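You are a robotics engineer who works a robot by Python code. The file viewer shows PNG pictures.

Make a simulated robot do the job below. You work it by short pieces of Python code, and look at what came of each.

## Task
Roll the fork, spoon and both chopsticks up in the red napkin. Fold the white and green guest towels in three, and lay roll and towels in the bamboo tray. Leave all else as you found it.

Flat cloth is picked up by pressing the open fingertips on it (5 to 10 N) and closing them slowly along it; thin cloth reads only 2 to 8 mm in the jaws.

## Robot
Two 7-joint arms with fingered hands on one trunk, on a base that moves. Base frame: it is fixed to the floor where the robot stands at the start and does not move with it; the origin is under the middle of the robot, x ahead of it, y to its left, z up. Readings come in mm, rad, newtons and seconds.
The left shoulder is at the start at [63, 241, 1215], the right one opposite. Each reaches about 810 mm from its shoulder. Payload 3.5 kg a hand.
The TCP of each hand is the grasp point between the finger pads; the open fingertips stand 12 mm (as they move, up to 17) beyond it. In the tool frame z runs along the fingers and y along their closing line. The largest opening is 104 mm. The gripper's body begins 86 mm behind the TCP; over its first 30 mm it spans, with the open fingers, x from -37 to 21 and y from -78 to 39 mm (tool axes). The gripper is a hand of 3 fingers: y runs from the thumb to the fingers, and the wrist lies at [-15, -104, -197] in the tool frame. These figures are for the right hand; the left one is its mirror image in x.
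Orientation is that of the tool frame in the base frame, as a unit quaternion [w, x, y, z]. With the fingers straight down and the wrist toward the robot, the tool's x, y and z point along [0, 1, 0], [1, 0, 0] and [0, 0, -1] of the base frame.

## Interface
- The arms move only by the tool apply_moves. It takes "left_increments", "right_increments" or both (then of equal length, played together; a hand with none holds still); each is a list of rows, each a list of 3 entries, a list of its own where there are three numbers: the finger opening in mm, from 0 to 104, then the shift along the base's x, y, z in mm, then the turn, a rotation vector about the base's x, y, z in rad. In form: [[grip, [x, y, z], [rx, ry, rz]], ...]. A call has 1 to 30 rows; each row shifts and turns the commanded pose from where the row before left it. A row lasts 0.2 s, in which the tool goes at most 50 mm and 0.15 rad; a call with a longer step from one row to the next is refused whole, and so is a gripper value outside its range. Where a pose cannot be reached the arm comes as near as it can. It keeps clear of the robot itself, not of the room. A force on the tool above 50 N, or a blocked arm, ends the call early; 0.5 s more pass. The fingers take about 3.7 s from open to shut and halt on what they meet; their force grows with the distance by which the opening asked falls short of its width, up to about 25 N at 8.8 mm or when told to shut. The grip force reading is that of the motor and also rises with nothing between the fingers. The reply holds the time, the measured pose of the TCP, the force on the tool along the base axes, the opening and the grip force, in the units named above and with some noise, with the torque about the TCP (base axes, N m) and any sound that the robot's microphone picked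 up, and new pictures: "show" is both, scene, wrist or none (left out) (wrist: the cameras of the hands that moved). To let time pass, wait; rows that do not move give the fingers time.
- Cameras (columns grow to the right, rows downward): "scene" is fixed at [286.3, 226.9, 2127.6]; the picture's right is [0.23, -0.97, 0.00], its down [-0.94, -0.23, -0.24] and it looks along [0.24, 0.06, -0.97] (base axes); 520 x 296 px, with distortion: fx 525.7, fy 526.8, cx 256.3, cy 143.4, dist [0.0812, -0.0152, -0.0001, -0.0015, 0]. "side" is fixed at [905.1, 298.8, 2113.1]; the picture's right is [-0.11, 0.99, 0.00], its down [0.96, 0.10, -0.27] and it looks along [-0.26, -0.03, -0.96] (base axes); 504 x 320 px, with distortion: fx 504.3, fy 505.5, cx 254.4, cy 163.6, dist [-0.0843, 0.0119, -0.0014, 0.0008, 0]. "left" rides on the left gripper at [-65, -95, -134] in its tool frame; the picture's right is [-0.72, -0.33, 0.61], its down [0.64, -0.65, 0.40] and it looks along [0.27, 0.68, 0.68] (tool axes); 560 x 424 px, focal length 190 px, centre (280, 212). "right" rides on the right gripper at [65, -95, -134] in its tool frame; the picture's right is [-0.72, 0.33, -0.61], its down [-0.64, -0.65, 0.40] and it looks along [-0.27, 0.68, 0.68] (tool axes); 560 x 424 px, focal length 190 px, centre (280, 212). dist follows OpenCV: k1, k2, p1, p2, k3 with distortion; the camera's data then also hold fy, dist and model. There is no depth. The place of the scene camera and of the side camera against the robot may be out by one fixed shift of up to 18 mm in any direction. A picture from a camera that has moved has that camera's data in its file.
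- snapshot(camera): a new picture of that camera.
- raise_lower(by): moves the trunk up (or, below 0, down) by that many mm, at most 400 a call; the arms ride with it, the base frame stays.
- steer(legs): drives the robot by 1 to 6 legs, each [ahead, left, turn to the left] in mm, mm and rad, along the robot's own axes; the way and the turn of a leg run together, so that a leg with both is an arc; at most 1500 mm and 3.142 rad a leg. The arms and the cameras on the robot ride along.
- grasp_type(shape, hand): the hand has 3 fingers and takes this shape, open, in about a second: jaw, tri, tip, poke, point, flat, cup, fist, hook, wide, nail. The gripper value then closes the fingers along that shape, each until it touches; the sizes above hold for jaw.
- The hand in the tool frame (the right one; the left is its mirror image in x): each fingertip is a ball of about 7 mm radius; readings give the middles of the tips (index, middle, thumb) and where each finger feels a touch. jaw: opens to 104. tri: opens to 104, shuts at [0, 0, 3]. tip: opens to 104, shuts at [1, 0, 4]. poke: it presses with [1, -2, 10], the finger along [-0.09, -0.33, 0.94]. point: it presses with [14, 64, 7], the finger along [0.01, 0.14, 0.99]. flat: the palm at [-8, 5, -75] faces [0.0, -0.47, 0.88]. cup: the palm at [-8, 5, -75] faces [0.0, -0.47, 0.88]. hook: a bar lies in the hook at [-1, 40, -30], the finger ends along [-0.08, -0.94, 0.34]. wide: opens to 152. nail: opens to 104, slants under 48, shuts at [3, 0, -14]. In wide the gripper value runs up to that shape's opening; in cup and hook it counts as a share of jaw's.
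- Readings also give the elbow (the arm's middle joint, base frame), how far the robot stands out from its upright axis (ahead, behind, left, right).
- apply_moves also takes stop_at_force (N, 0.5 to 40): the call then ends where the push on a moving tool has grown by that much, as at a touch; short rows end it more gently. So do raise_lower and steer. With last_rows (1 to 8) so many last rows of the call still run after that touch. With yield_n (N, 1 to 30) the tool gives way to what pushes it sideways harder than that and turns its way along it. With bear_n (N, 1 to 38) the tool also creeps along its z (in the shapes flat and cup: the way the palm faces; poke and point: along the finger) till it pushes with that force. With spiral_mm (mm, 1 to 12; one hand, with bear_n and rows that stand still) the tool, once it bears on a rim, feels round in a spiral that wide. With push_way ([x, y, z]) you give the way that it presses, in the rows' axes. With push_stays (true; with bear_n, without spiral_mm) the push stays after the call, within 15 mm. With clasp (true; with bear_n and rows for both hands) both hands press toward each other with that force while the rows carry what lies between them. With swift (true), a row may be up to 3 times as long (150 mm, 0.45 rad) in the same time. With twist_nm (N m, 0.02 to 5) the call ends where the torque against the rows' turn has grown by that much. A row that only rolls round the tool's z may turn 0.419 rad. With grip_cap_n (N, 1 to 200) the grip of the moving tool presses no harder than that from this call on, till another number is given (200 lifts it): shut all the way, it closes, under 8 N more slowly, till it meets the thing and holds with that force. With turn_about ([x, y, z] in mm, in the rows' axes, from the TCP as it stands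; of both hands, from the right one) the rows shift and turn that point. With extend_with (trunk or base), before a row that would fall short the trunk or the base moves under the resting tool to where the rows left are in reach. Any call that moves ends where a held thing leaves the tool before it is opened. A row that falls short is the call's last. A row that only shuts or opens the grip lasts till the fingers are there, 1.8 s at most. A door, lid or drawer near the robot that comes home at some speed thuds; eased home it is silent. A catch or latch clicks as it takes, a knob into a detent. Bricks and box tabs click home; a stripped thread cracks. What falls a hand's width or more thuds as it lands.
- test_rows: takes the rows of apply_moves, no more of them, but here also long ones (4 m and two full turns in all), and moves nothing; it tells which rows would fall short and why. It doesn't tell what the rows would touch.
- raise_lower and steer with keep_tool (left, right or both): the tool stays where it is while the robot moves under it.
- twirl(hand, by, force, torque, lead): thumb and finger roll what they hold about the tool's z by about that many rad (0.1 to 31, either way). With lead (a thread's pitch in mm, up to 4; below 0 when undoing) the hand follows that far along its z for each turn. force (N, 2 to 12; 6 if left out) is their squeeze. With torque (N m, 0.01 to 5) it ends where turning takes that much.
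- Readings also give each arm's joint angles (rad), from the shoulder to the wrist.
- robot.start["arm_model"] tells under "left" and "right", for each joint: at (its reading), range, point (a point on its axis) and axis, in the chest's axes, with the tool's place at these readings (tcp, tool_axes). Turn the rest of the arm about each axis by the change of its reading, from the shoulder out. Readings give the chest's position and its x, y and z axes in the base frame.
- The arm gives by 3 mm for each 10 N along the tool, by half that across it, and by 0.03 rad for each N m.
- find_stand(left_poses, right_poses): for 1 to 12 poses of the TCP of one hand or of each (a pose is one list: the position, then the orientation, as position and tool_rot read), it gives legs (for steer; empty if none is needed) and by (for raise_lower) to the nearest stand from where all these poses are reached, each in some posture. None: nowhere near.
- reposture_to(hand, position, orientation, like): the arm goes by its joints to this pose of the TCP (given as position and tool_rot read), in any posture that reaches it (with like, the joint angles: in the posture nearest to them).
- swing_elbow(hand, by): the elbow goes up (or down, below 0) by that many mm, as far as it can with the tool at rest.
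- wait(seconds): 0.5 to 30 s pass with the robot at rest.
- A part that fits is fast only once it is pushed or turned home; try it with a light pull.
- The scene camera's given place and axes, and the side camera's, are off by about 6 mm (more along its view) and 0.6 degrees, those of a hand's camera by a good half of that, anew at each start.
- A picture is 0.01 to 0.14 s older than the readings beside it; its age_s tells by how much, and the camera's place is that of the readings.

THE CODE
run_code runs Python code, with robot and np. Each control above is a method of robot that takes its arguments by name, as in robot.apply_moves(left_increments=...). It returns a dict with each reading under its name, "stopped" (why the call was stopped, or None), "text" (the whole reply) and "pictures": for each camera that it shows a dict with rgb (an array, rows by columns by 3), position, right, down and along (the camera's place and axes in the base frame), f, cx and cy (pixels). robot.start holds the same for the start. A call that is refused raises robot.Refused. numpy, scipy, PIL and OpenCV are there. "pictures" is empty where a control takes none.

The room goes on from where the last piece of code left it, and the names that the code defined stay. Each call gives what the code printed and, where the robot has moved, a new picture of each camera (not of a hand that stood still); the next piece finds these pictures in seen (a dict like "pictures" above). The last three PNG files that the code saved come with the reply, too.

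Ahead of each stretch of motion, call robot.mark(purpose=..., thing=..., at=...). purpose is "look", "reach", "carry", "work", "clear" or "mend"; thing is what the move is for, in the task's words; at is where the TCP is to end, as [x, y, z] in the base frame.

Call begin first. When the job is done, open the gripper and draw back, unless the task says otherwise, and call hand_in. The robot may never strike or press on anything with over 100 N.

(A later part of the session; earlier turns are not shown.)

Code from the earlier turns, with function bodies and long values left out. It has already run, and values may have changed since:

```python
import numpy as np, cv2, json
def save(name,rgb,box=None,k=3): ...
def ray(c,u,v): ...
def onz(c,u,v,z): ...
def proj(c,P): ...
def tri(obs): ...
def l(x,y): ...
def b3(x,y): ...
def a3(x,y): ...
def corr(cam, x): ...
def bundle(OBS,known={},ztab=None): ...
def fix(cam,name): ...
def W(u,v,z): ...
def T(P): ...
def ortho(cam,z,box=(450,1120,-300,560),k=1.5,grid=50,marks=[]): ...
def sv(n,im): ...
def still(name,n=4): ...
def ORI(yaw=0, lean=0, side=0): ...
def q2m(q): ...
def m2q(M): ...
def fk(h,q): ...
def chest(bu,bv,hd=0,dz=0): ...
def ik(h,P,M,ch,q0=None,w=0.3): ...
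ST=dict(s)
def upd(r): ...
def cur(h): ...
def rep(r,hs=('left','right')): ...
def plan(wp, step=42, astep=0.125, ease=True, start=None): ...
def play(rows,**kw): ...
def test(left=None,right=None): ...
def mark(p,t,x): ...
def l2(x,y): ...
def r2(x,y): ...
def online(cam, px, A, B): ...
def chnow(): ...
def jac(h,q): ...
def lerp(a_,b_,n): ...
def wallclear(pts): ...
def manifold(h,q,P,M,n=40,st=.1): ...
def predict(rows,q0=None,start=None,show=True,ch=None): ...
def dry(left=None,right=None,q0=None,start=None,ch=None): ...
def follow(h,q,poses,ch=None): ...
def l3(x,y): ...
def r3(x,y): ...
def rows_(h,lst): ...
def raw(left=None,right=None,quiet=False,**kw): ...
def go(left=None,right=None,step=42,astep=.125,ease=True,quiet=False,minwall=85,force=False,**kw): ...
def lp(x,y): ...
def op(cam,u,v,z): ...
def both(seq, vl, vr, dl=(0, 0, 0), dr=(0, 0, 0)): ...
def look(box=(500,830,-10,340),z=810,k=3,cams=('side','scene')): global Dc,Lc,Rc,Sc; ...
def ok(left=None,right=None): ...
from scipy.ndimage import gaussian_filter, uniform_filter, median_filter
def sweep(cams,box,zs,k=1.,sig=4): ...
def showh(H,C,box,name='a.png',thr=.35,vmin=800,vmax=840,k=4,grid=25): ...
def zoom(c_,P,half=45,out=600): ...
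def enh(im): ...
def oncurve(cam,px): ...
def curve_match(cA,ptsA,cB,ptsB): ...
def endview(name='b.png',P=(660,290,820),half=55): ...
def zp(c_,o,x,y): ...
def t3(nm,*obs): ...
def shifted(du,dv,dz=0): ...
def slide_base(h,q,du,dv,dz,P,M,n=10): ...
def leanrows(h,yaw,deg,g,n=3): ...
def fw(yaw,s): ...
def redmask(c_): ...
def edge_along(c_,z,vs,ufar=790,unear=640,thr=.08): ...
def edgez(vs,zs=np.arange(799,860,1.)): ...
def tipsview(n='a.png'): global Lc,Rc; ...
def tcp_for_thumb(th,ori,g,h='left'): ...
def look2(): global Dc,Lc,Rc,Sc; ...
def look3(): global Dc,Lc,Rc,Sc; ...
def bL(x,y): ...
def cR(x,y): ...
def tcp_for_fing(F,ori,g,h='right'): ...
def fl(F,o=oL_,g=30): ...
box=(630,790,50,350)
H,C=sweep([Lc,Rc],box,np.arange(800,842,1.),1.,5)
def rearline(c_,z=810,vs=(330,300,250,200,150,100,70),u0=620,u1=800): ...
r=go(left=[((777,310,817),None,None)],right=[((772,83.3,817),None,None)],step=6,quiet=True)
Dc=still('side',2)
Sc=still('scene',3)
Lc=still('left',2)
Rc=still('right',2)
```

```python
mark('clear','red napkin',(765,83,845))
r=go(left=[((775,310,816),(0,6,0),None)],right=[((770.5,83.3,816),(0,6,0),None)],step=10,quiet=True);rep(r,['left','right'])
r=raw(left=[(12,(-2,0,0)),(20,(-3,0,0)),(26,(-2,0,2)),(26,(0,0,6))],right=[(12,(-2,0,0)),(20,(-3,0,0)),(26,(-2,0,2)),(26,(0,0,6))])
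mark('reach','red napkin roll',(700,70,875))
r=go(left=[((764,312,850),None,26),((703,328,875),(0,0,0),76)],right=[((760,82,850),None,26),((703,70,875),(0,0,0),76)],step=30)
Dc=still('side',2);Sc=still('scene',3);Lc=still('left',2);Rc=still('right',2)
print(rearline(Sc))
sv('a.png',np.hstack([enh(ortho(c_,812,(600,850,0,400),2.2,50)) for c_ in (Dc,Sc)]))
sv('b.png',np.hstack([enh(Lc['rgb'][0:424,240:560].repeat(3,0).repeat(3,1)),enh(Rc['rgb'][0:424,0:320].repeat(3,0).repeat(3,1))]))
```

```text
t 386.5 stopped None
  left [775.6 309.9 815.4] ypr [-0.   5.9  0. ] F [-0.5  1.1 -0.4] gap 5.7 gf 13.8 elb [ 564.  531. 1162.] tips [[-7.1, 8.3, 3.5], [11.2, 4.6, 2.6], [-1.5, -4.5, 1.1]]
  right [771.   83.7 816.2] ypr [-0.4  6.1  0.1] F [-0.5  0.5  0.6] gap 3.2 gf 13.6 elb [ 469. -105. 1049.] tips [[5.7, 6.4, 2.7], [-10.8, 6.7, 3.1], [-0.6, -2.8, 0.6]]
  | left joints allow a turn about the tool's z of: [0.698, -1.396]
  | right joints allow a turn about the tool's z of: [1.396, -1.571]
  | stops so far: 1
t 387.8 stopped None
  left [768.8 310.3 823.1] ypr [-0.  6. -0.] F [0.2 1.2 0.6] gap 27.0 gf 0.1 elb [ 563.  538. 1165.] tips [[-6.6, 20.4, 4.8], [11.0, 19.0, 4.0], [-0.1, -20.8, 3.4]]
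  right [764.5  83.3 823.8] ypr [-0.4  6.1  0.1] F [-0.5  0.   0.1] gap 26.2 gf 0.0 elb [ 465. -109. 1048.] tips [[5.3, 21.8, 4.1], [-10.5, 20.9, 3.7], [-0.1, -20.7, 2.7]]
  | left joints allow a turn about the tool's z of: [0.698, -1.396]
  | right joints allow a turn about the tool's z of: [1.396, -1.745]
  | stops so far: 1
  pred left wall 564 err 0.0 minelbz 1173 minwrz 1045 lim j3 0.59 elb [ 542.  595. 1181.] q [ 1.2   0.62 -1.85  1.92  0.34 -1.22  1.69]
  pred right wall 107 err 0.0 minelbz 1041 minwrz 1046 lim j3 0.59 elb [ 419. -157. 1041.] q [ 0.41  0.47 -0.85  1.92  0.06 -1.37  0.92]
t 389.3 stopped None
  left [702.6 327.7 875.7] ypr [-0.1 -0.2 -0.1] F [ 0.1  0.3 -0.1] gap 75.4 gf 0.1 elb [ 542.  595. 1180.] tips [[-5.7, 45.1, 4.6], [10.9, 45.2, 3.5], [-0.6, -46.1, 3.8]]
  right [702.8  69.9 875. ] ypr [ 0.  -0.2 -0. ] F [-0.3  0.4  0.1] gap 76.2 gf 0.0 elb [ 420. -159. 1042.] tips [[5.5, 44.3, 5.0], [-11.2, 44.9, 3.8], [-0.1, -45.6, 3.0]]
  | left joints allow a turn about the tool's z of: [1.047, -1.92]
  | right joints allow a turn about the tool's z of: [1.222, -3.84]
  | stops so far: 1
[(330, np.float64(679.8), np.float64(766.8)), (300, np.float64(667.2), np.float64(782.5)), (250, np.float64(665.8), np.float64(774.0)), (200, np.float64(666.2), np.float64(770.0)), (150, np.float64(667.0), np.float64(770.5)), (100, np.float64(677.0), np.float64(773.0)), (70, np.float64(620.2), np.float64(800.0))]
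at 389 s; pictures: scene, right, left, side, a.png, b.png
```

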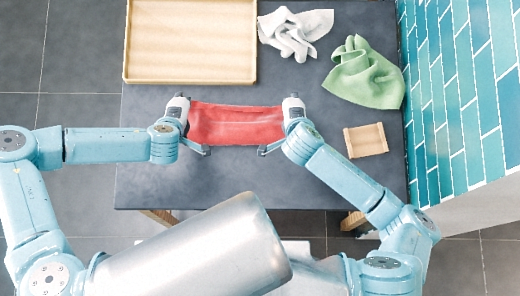

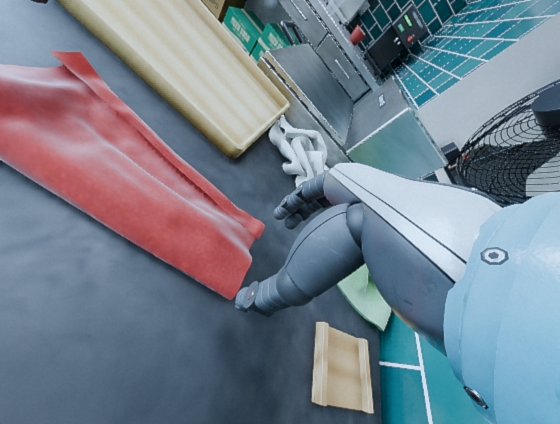

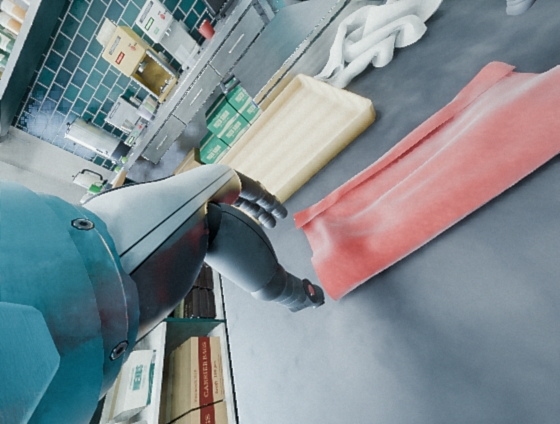

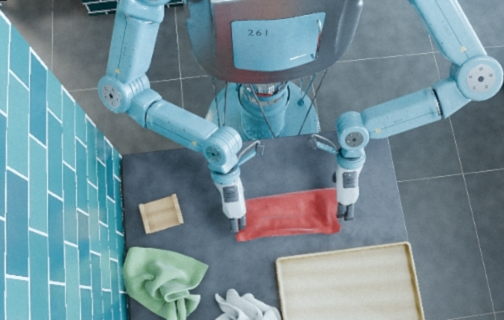

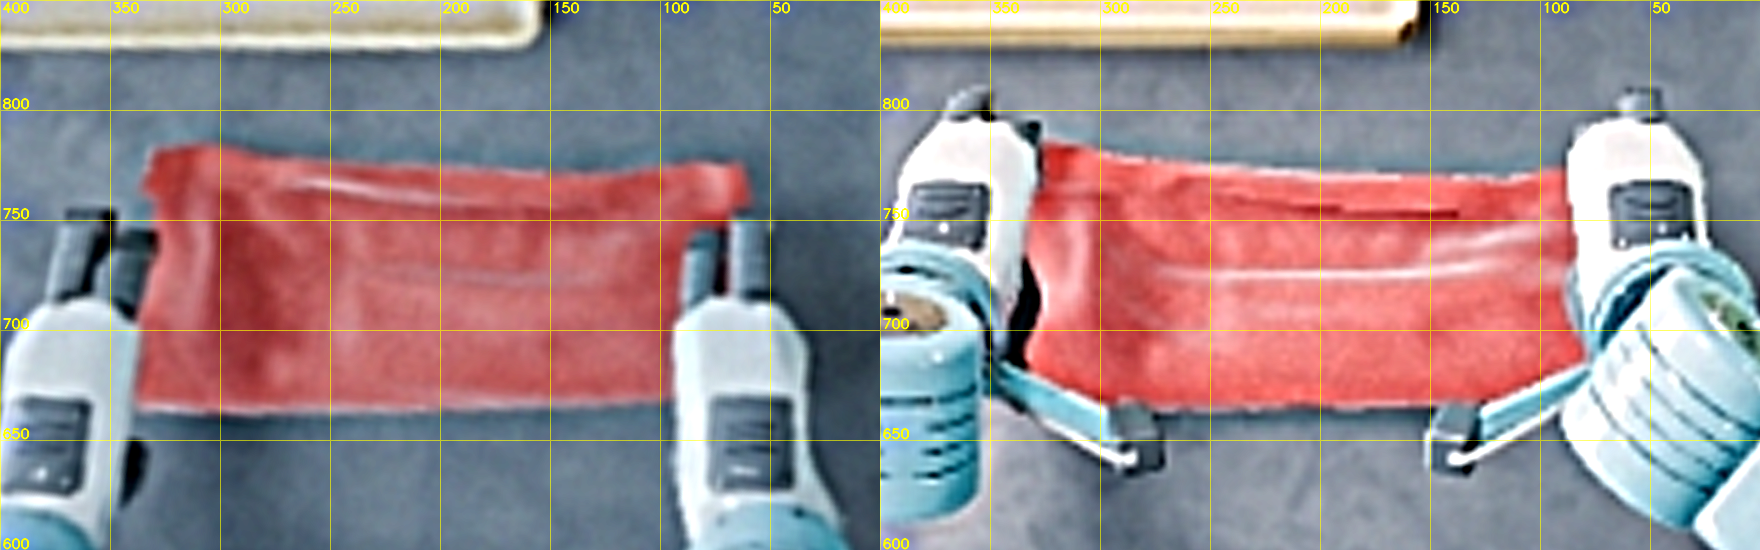

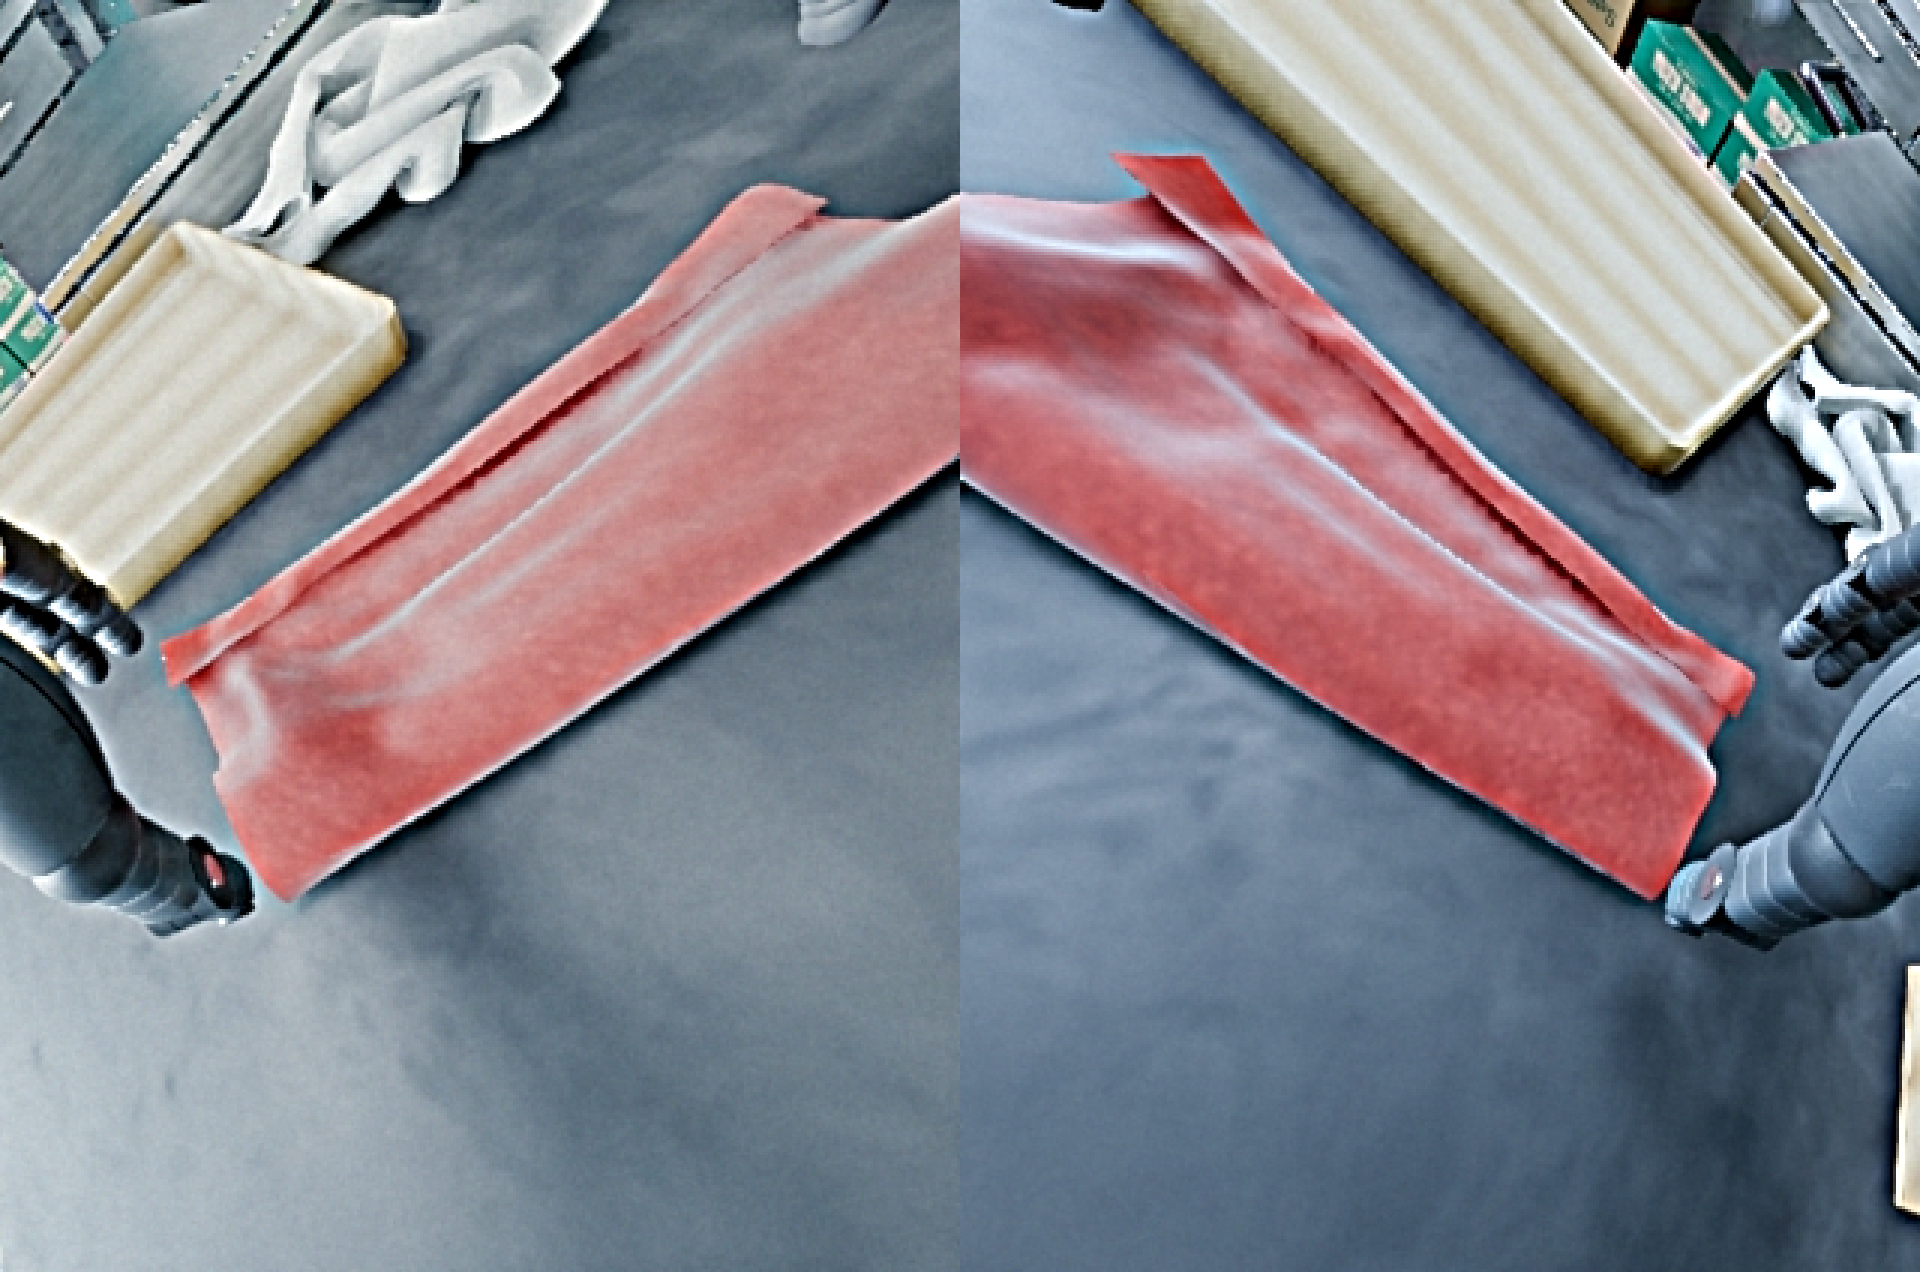

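```python
box=(645,800,45,355)
H,C=sweep([Lc,Rc],box,np.arange(800,842,1.),1.,5);showh(H,C,box,'c.png',.25,800,840,5,25)
for v in (280,250,220,200,180,150,120):
    x=int(355-v);print(v,[(u,int(H[int(800-u),x]) if C[int(800-u),x]>.25 else None) for u in range(670,780,10)])
sv('a.png',np.vstack([enh(ortho(c_,812,(645,800,35,365),4,25)) for c_ in (Lc,Rc)]))
```

```text
280 [(670, None), (680, 820), (690, None), (700, None), (710, 820), (720, 814), (730, 810), (740, 807), (750, 805), (760, 813), (770, 809)]
250 [(670, 800), (680, 800), (690, 824), (700, 817), (710, 814), (720, 812), (730, 805), (740, 802), (750, 802), (760, 800), (770, 809)]
220 [(670, 820), (680, 800), (690, 824), (700, 822), (710, 817), (720, 813), (730, 804), (740, 803), (750, 804), (760, 804), (770, 805)]
200 [(670, 806), (680, 800), (690, 824), (700, 822), (710, 831), (720, 820), (730, 810), (740, 804), (750, 802), (760, 800), (770, 800)]
180 [(670, 800), (680, 800), (690, 823), (700, 823), (710, 826), (720, 819), (730, 808), (740, 807), (750, 838), (760, 826), (770, 810)]
150 [(670, 807), (680, 800), (690, 822), (700, 824), (710, 825), (720, 819), (730, 812), (740, 811), (750, 804), (760, 803), (770, 802)]
120 [(670, 800), (680, 831), (690, None), (700, None), (710, 825), (720, 824), (730, 818), (740, 812), (750, 810), (760, 800), (770, 800)]
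at 389 s; pictures: c.png, a.png
```

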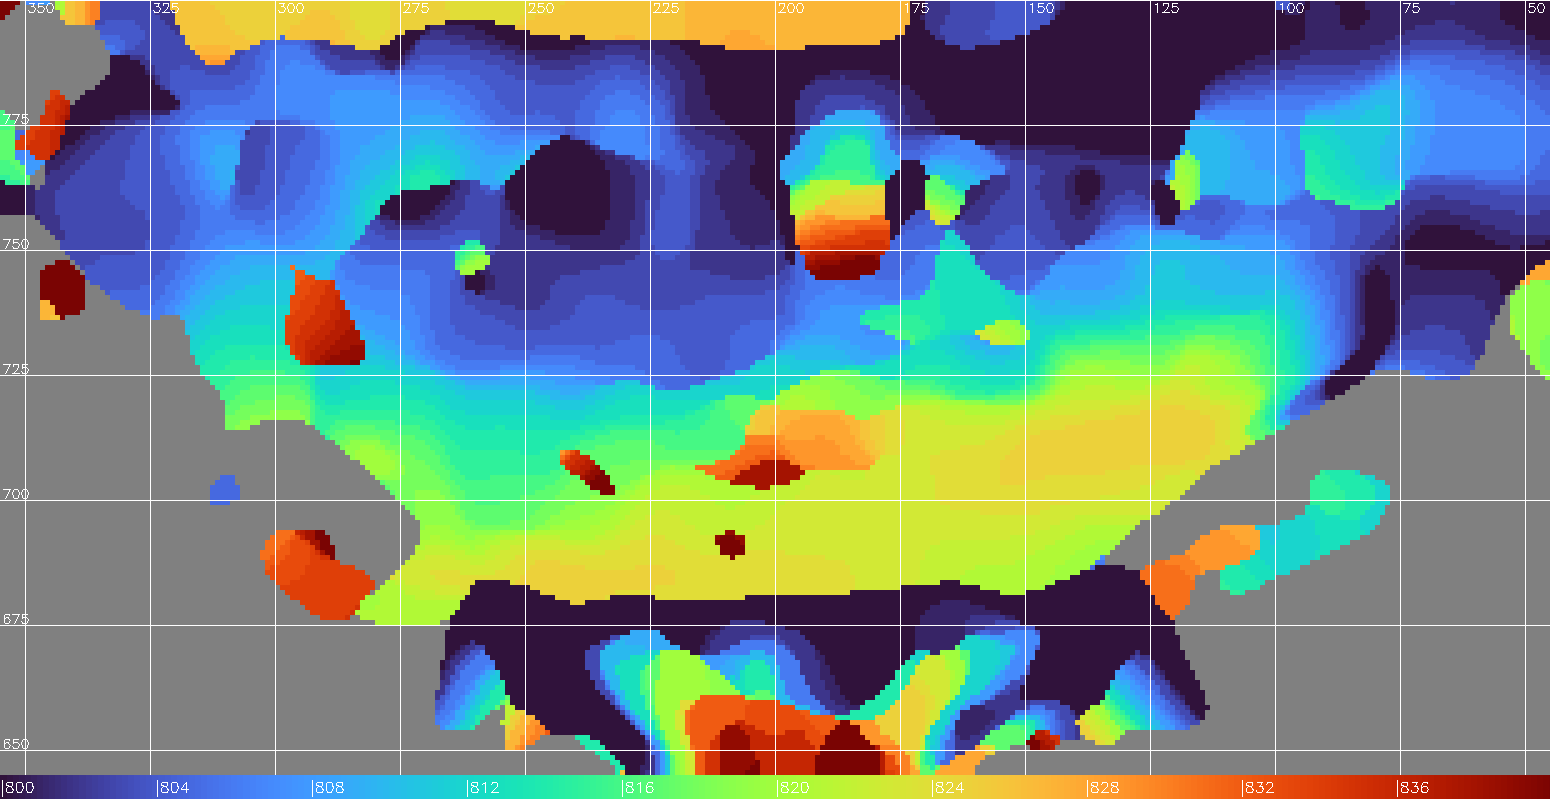

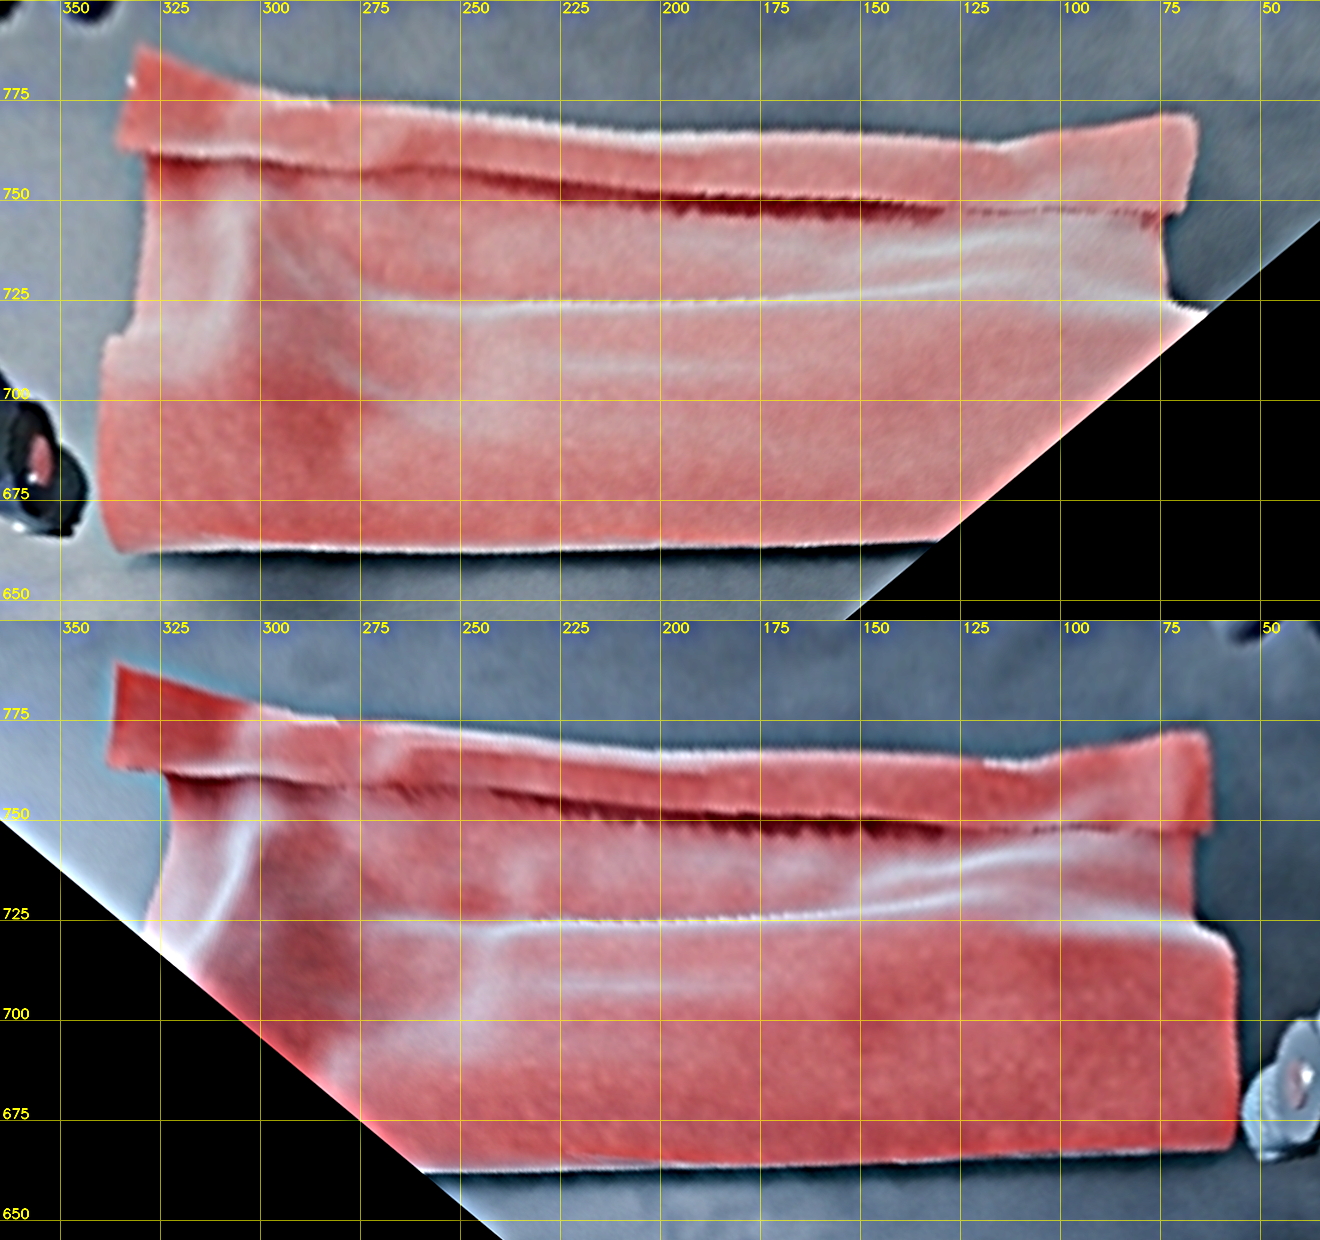

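```python
Sc=still('scene',6);Dc=still('side',6)
def enh2(im,lo=2,hi=99.9,g=2.5):
    f=im.astype(float);a,b=np.percentile(f,lo),np.percentile(f,hi);f=np.clip((f-a)/(b-a),0,1)**g
    f=f+.8*(f-gaussian_filter(f,(6,6,0)));return (np.clip(f,0,1)*255).astype(np.uint8)
sv('a.png',np.hstack([enh2(ortho(c_,818,(870,1080,-80,170),3.6,0)) for c_ in (Sc,Dc)]))
sv('b.png',np.hstack([enh2(zoom(Lc,(960,50,818),75,900)[0],g=1.5),enh2(zoom(Rc,(960,50,818),55,900)[0],g=1.5)]))
print(ST['text'][:1500])
```

```text
time: 389.3
left_position: [608.4, 480.6, 875.7]
left_tool_rot: [0.002, 0.621, 0.784, 0.001]
left_wrist_force: [0.0, 0.3, -0.1]
left_wrist_torque: [-0.02, 0.01, -0.01]
left_finger_gap: 75.4
left_grip_force: 0.1
left_shape: jaw
left_fingertips: [[-5.7, 45.1, 4.6], [10.9, 45.2, 3.5], [-0.6, -46.1, 3.8]]
left_joint angles: [1.206, 0.627, -1.85, 1.929, 0.337, -1.225, 1.691]
left_elbow: [391.0, 704.0, 1180.0]
right_position: [667.9, 229.7, 875.0]
right_tool_rot: [0.001, 0.62, 0.784, 0.001]
right_wrist_force: [-0.4, 0.3, 0.1]
right_wrist_torque: [-0.03, -0.04, -0.04]
right_finger_gap: 76.2
right_grip_force: 0.0
right_shape: jaw
right_fingertips: [[5.5, 44.3, 5.0], [-11.2, 44.9, 3.8], [-0.1, -45.6, 3.0]]
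right_joint angles: [0.414, 0.478, -0.857, 1.927, 0.066, -1.372, 0.934]
right_elbow: [445.0, -58.0, 1042.0]
left joints allow a turn about the tool's z of: [1.047, -1.92]
right joints allow a turn about the tool's z of: [1.222, -3.84]
trunk travel left (down, up): [-392.0, 362.0]
robot x, y, heading: [209.1, 256.8, 0.234]
stands out: [510.0, 240.0, 460.0, 430.0]
chest position: [234.4, 262.1, 1297.7]
chest axes: [[0.9714, 0.2283, -0.0659], [-0.2288, 0.9735, -0.0001], [0.0641, 0.0151, 0.9978]]
stops so far: 1
at 389 s; pictures: a.png, b.png
```

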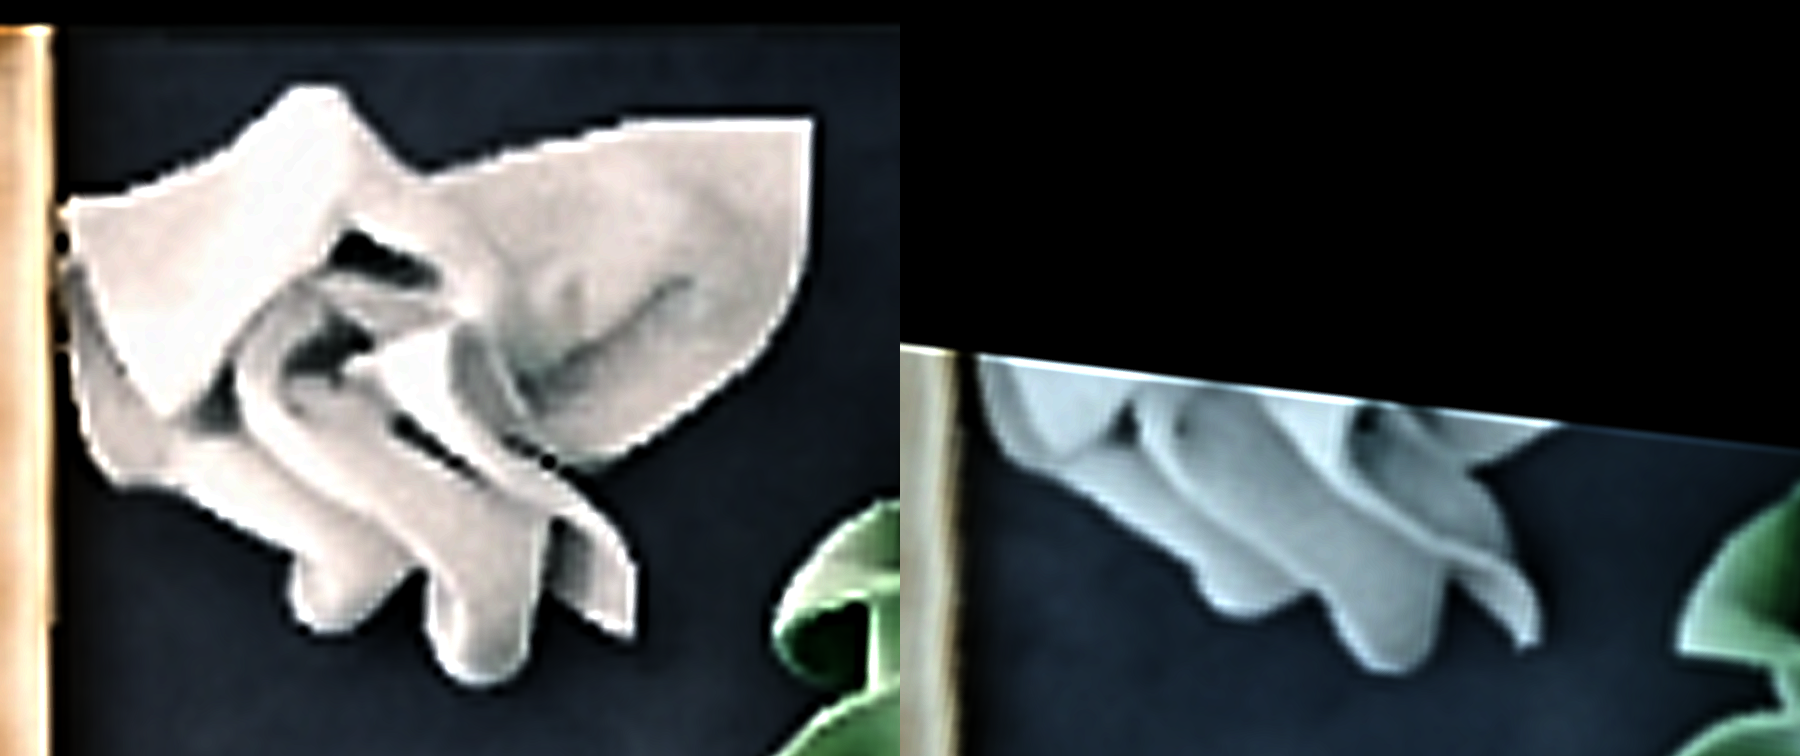

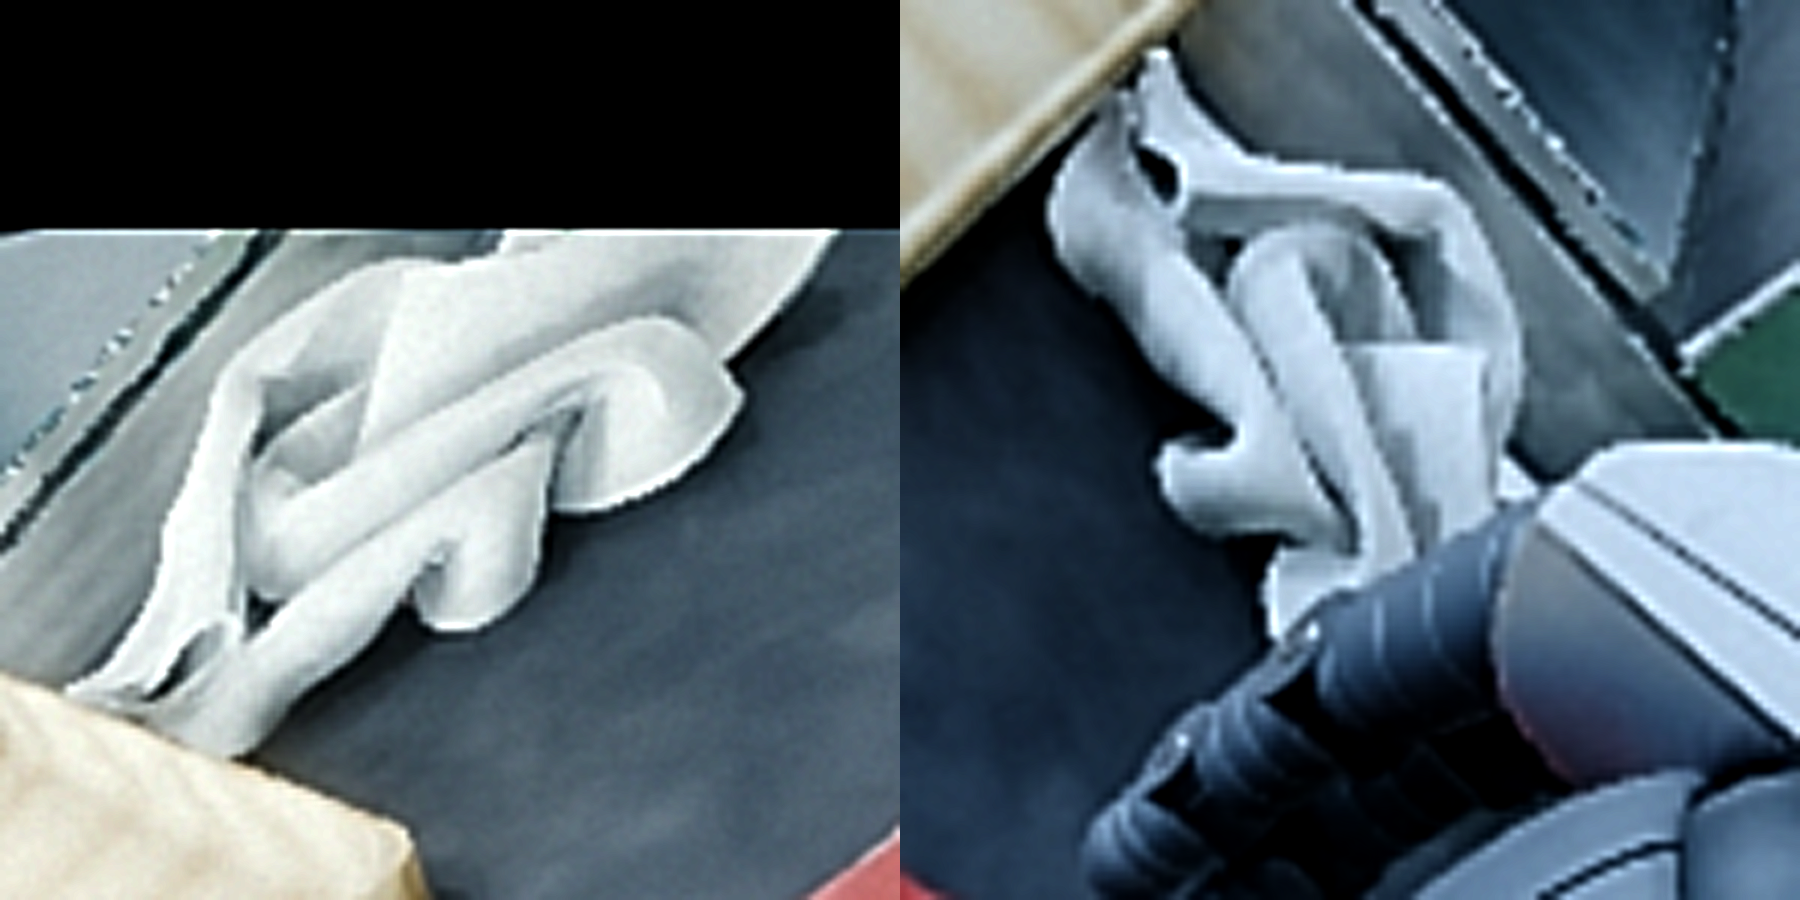

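```python
wp=[((800,35,900),(-28,0,0),30),((900,0,885),(-55,0,0),30)]
rows=plan(dict(right=wp),42,.125,True);predict(rows,show=True);print(robot.test_rows(**rows)['text'][:400])
wp2=wp+[((905,0,822),None,None)]
rows=plan(dict(right=wp2),42,.125,True);predict(rows,show=True);print(robot.test_rows(**rows)['text'][:400])
```

```text
pred right wall 106 err 0.2 minelbz 1042 minwrz 1078 lim j1 0.35 elb [ 568.   -8. 1144.] q [ 1.03 -0.05 -0.64  0.55 -0.16 -1.32  1.45]
every row is in reach
right fingertips at the last pose, as now bent (base frame): [[912.0, 182.0, 881.0], [902.0, 169.0, 881.0], [841.0, 238.0, 882.0]]
  pred right wall 106 err 17.0 minelbz 1042 minwrz 1024 lim j3 0.07 elb [ 573.   25. 1164.] q [ 1.1  -0.15 -0.7   0.11 -0.16 -0.96  1.58]
right hand would fall short: row 10, 11 (row 10: the arm is stretched; short by 27.0 mm and 0.0 rad; the last pose is in reach with the trunk moved by -150.0 mm; with extend_with the robot looks for a place from which the rows are in reach)
right fingertips at the last pose, as now bent (base frame): [[917.0, 183.0, 818.0], [907.0, 170.0, 818.0], [846.0, 239.0, 819.0]]
at 389 s; pictures: scene, side
```

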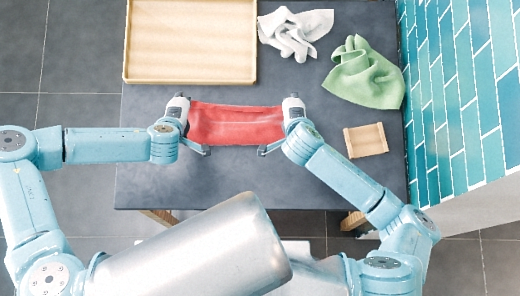

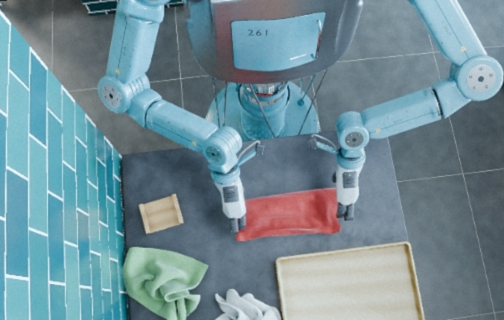

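```python
wp=[((795,35,900),(-28,0,12),30),((885,-8,878),(-55,0,25),30)]
wp2=wp+[((910,3,820),None,None)]
rows=plan(dict(right=wp2),42,.125,True);predict(rows,show=True);t_=robot.test_rows(**rows)['text'];print(t_[:400])
if 'every row' in t_:
    mark('reach','white guest towel',(885,-8,878))
    r=go(right=wp)
    Rc0=Rc;Lc0=Lc;Rc=still('right',2);Sc1=still('scene',2)
    sv('a.png',enh2(Rc['rgb'].repeat(3,0).repeat(3,1),g=1.3))
```

```text
pred right wall 106 err 0.2 minelbz 1042 minwrz 992 lim j1 0.46 elb [ 514.  -44. 1074.] q [ 0.73  0.06 -0.54  0.78 -0.29 -0.89  1.74]
every row is in reach
right fingertips at the last pose, as now bent (base frame): [[922.0, 188.0, 819.0], [913.0, 176.0, 812.0], [851.0, 244.0, 817.0]]
  pred right wall 106 err 0.3 minelbz 1042 minwrz 1050 lim j1 0.58 elb [ 484.  -79. 1053.] q [ 0.61  0.18 -0.51  1.24 -0.21 -1.17  1.62]
t 391.9 stopped None
  right [884.3  -7.8 878.6] ypr [-54.8   0.   25. ] F [-0.5 -0.7  0.1] gap 29.4 gf 0.1 elb [ 483.  -78. 1052.] tips [[5.2, 22.2, 3.6], [-10.2, 21.9, 4.9], [0.2, -22.8, 2.9]]
  | right joints allow a turn about the tool's z of: [1.047, -2.269]
  | stops so far: 1
at 392 s; pictures: scene, right, side, a.png
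```

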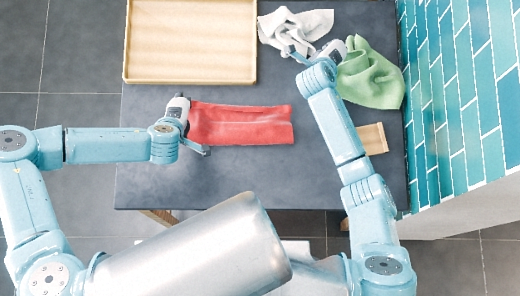

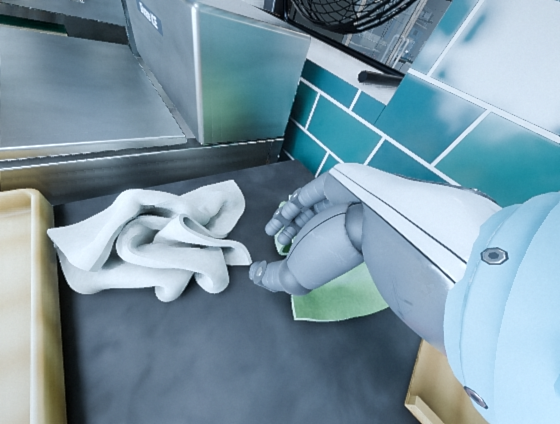

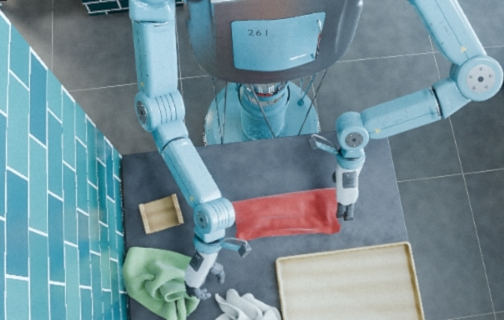

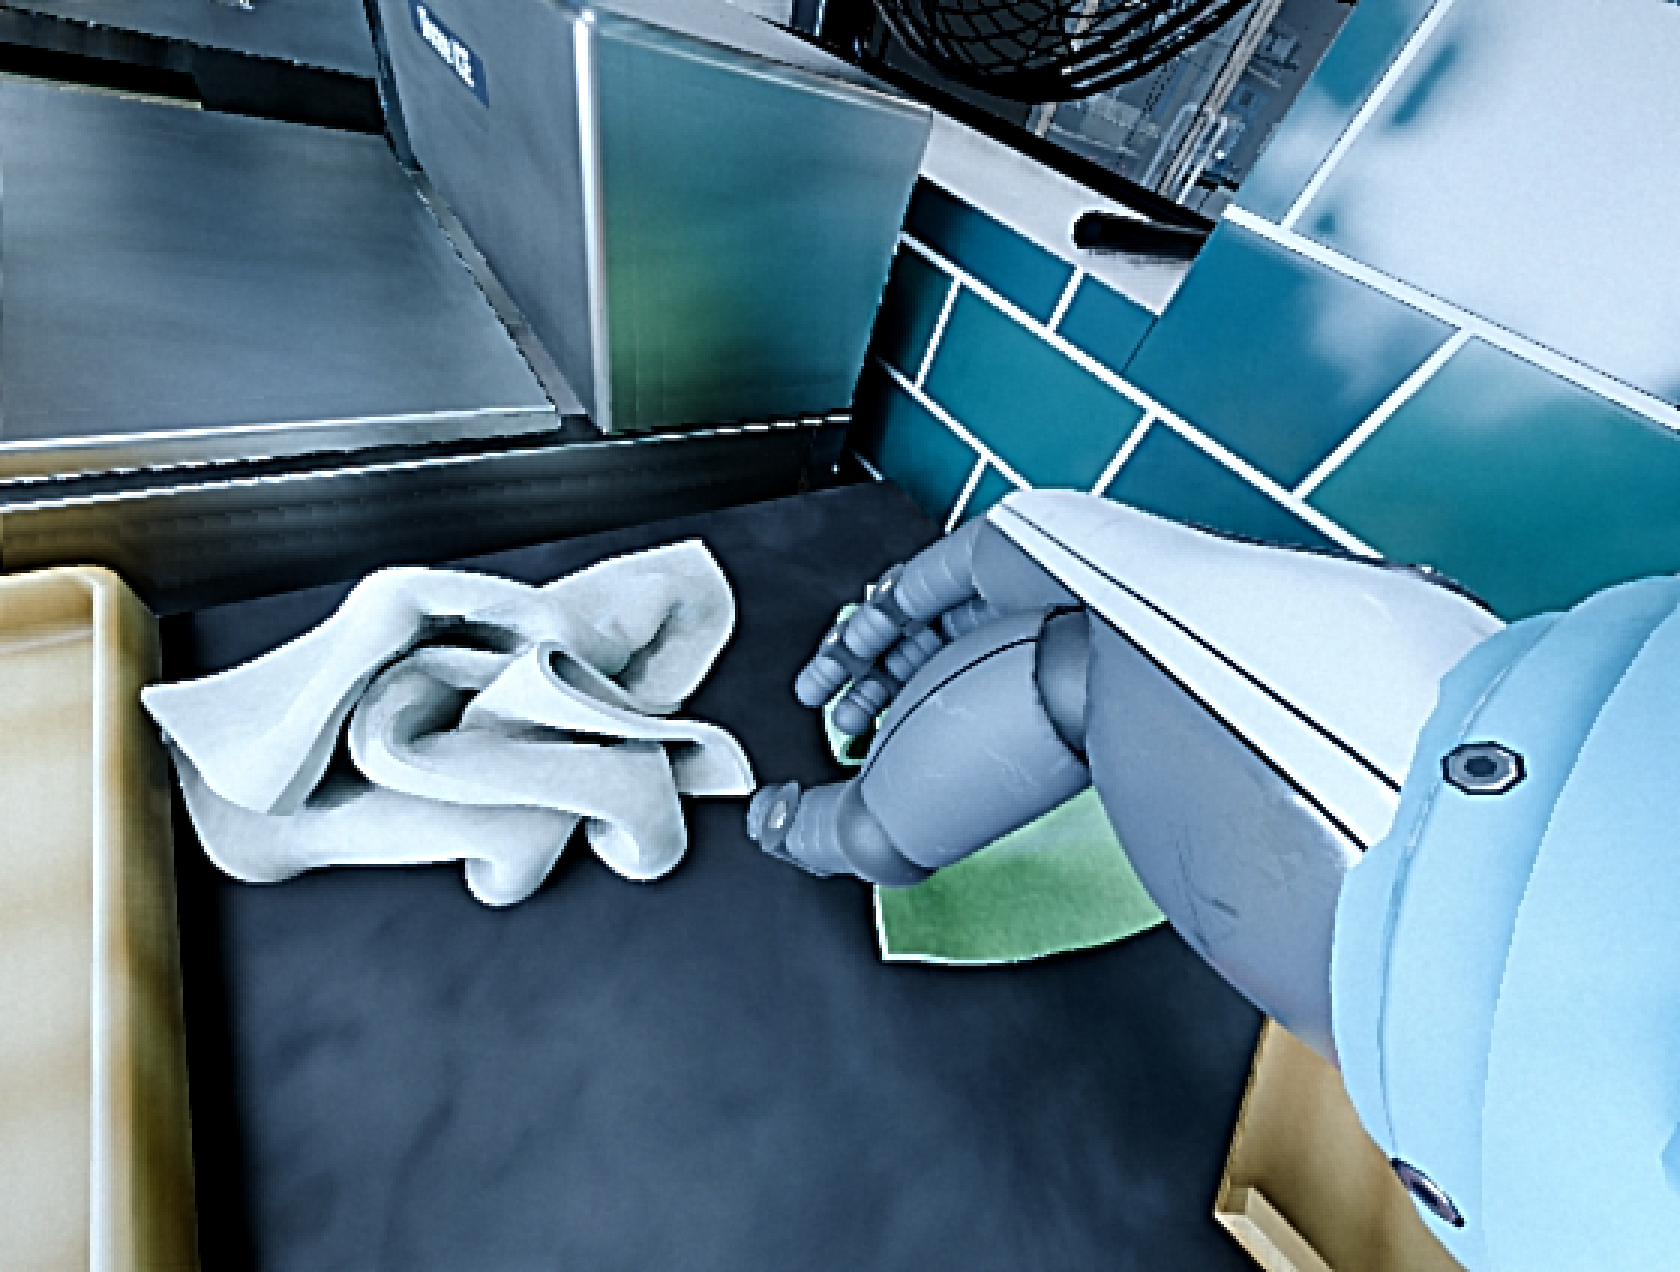

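```python
im1,o1=zoom(Rc,(915,10,822),45,900)
im2,o2=zoom(Sc,(915,10,822),22,900)
im3,o3=zoom(Dc,(915,10,822),22,900)
im4,o4=zoom(Lc0,(915,10,822),45,900)
sv('a.png',np.vstack([np.hstack([enh2(im1,g=1.5),enh2(im2,g=3)]),np.hstack([enh2(im3,g=1.5),enh2(im4,g=1.5)])]))
```

```text
at 392 s; pictures: a.png
```

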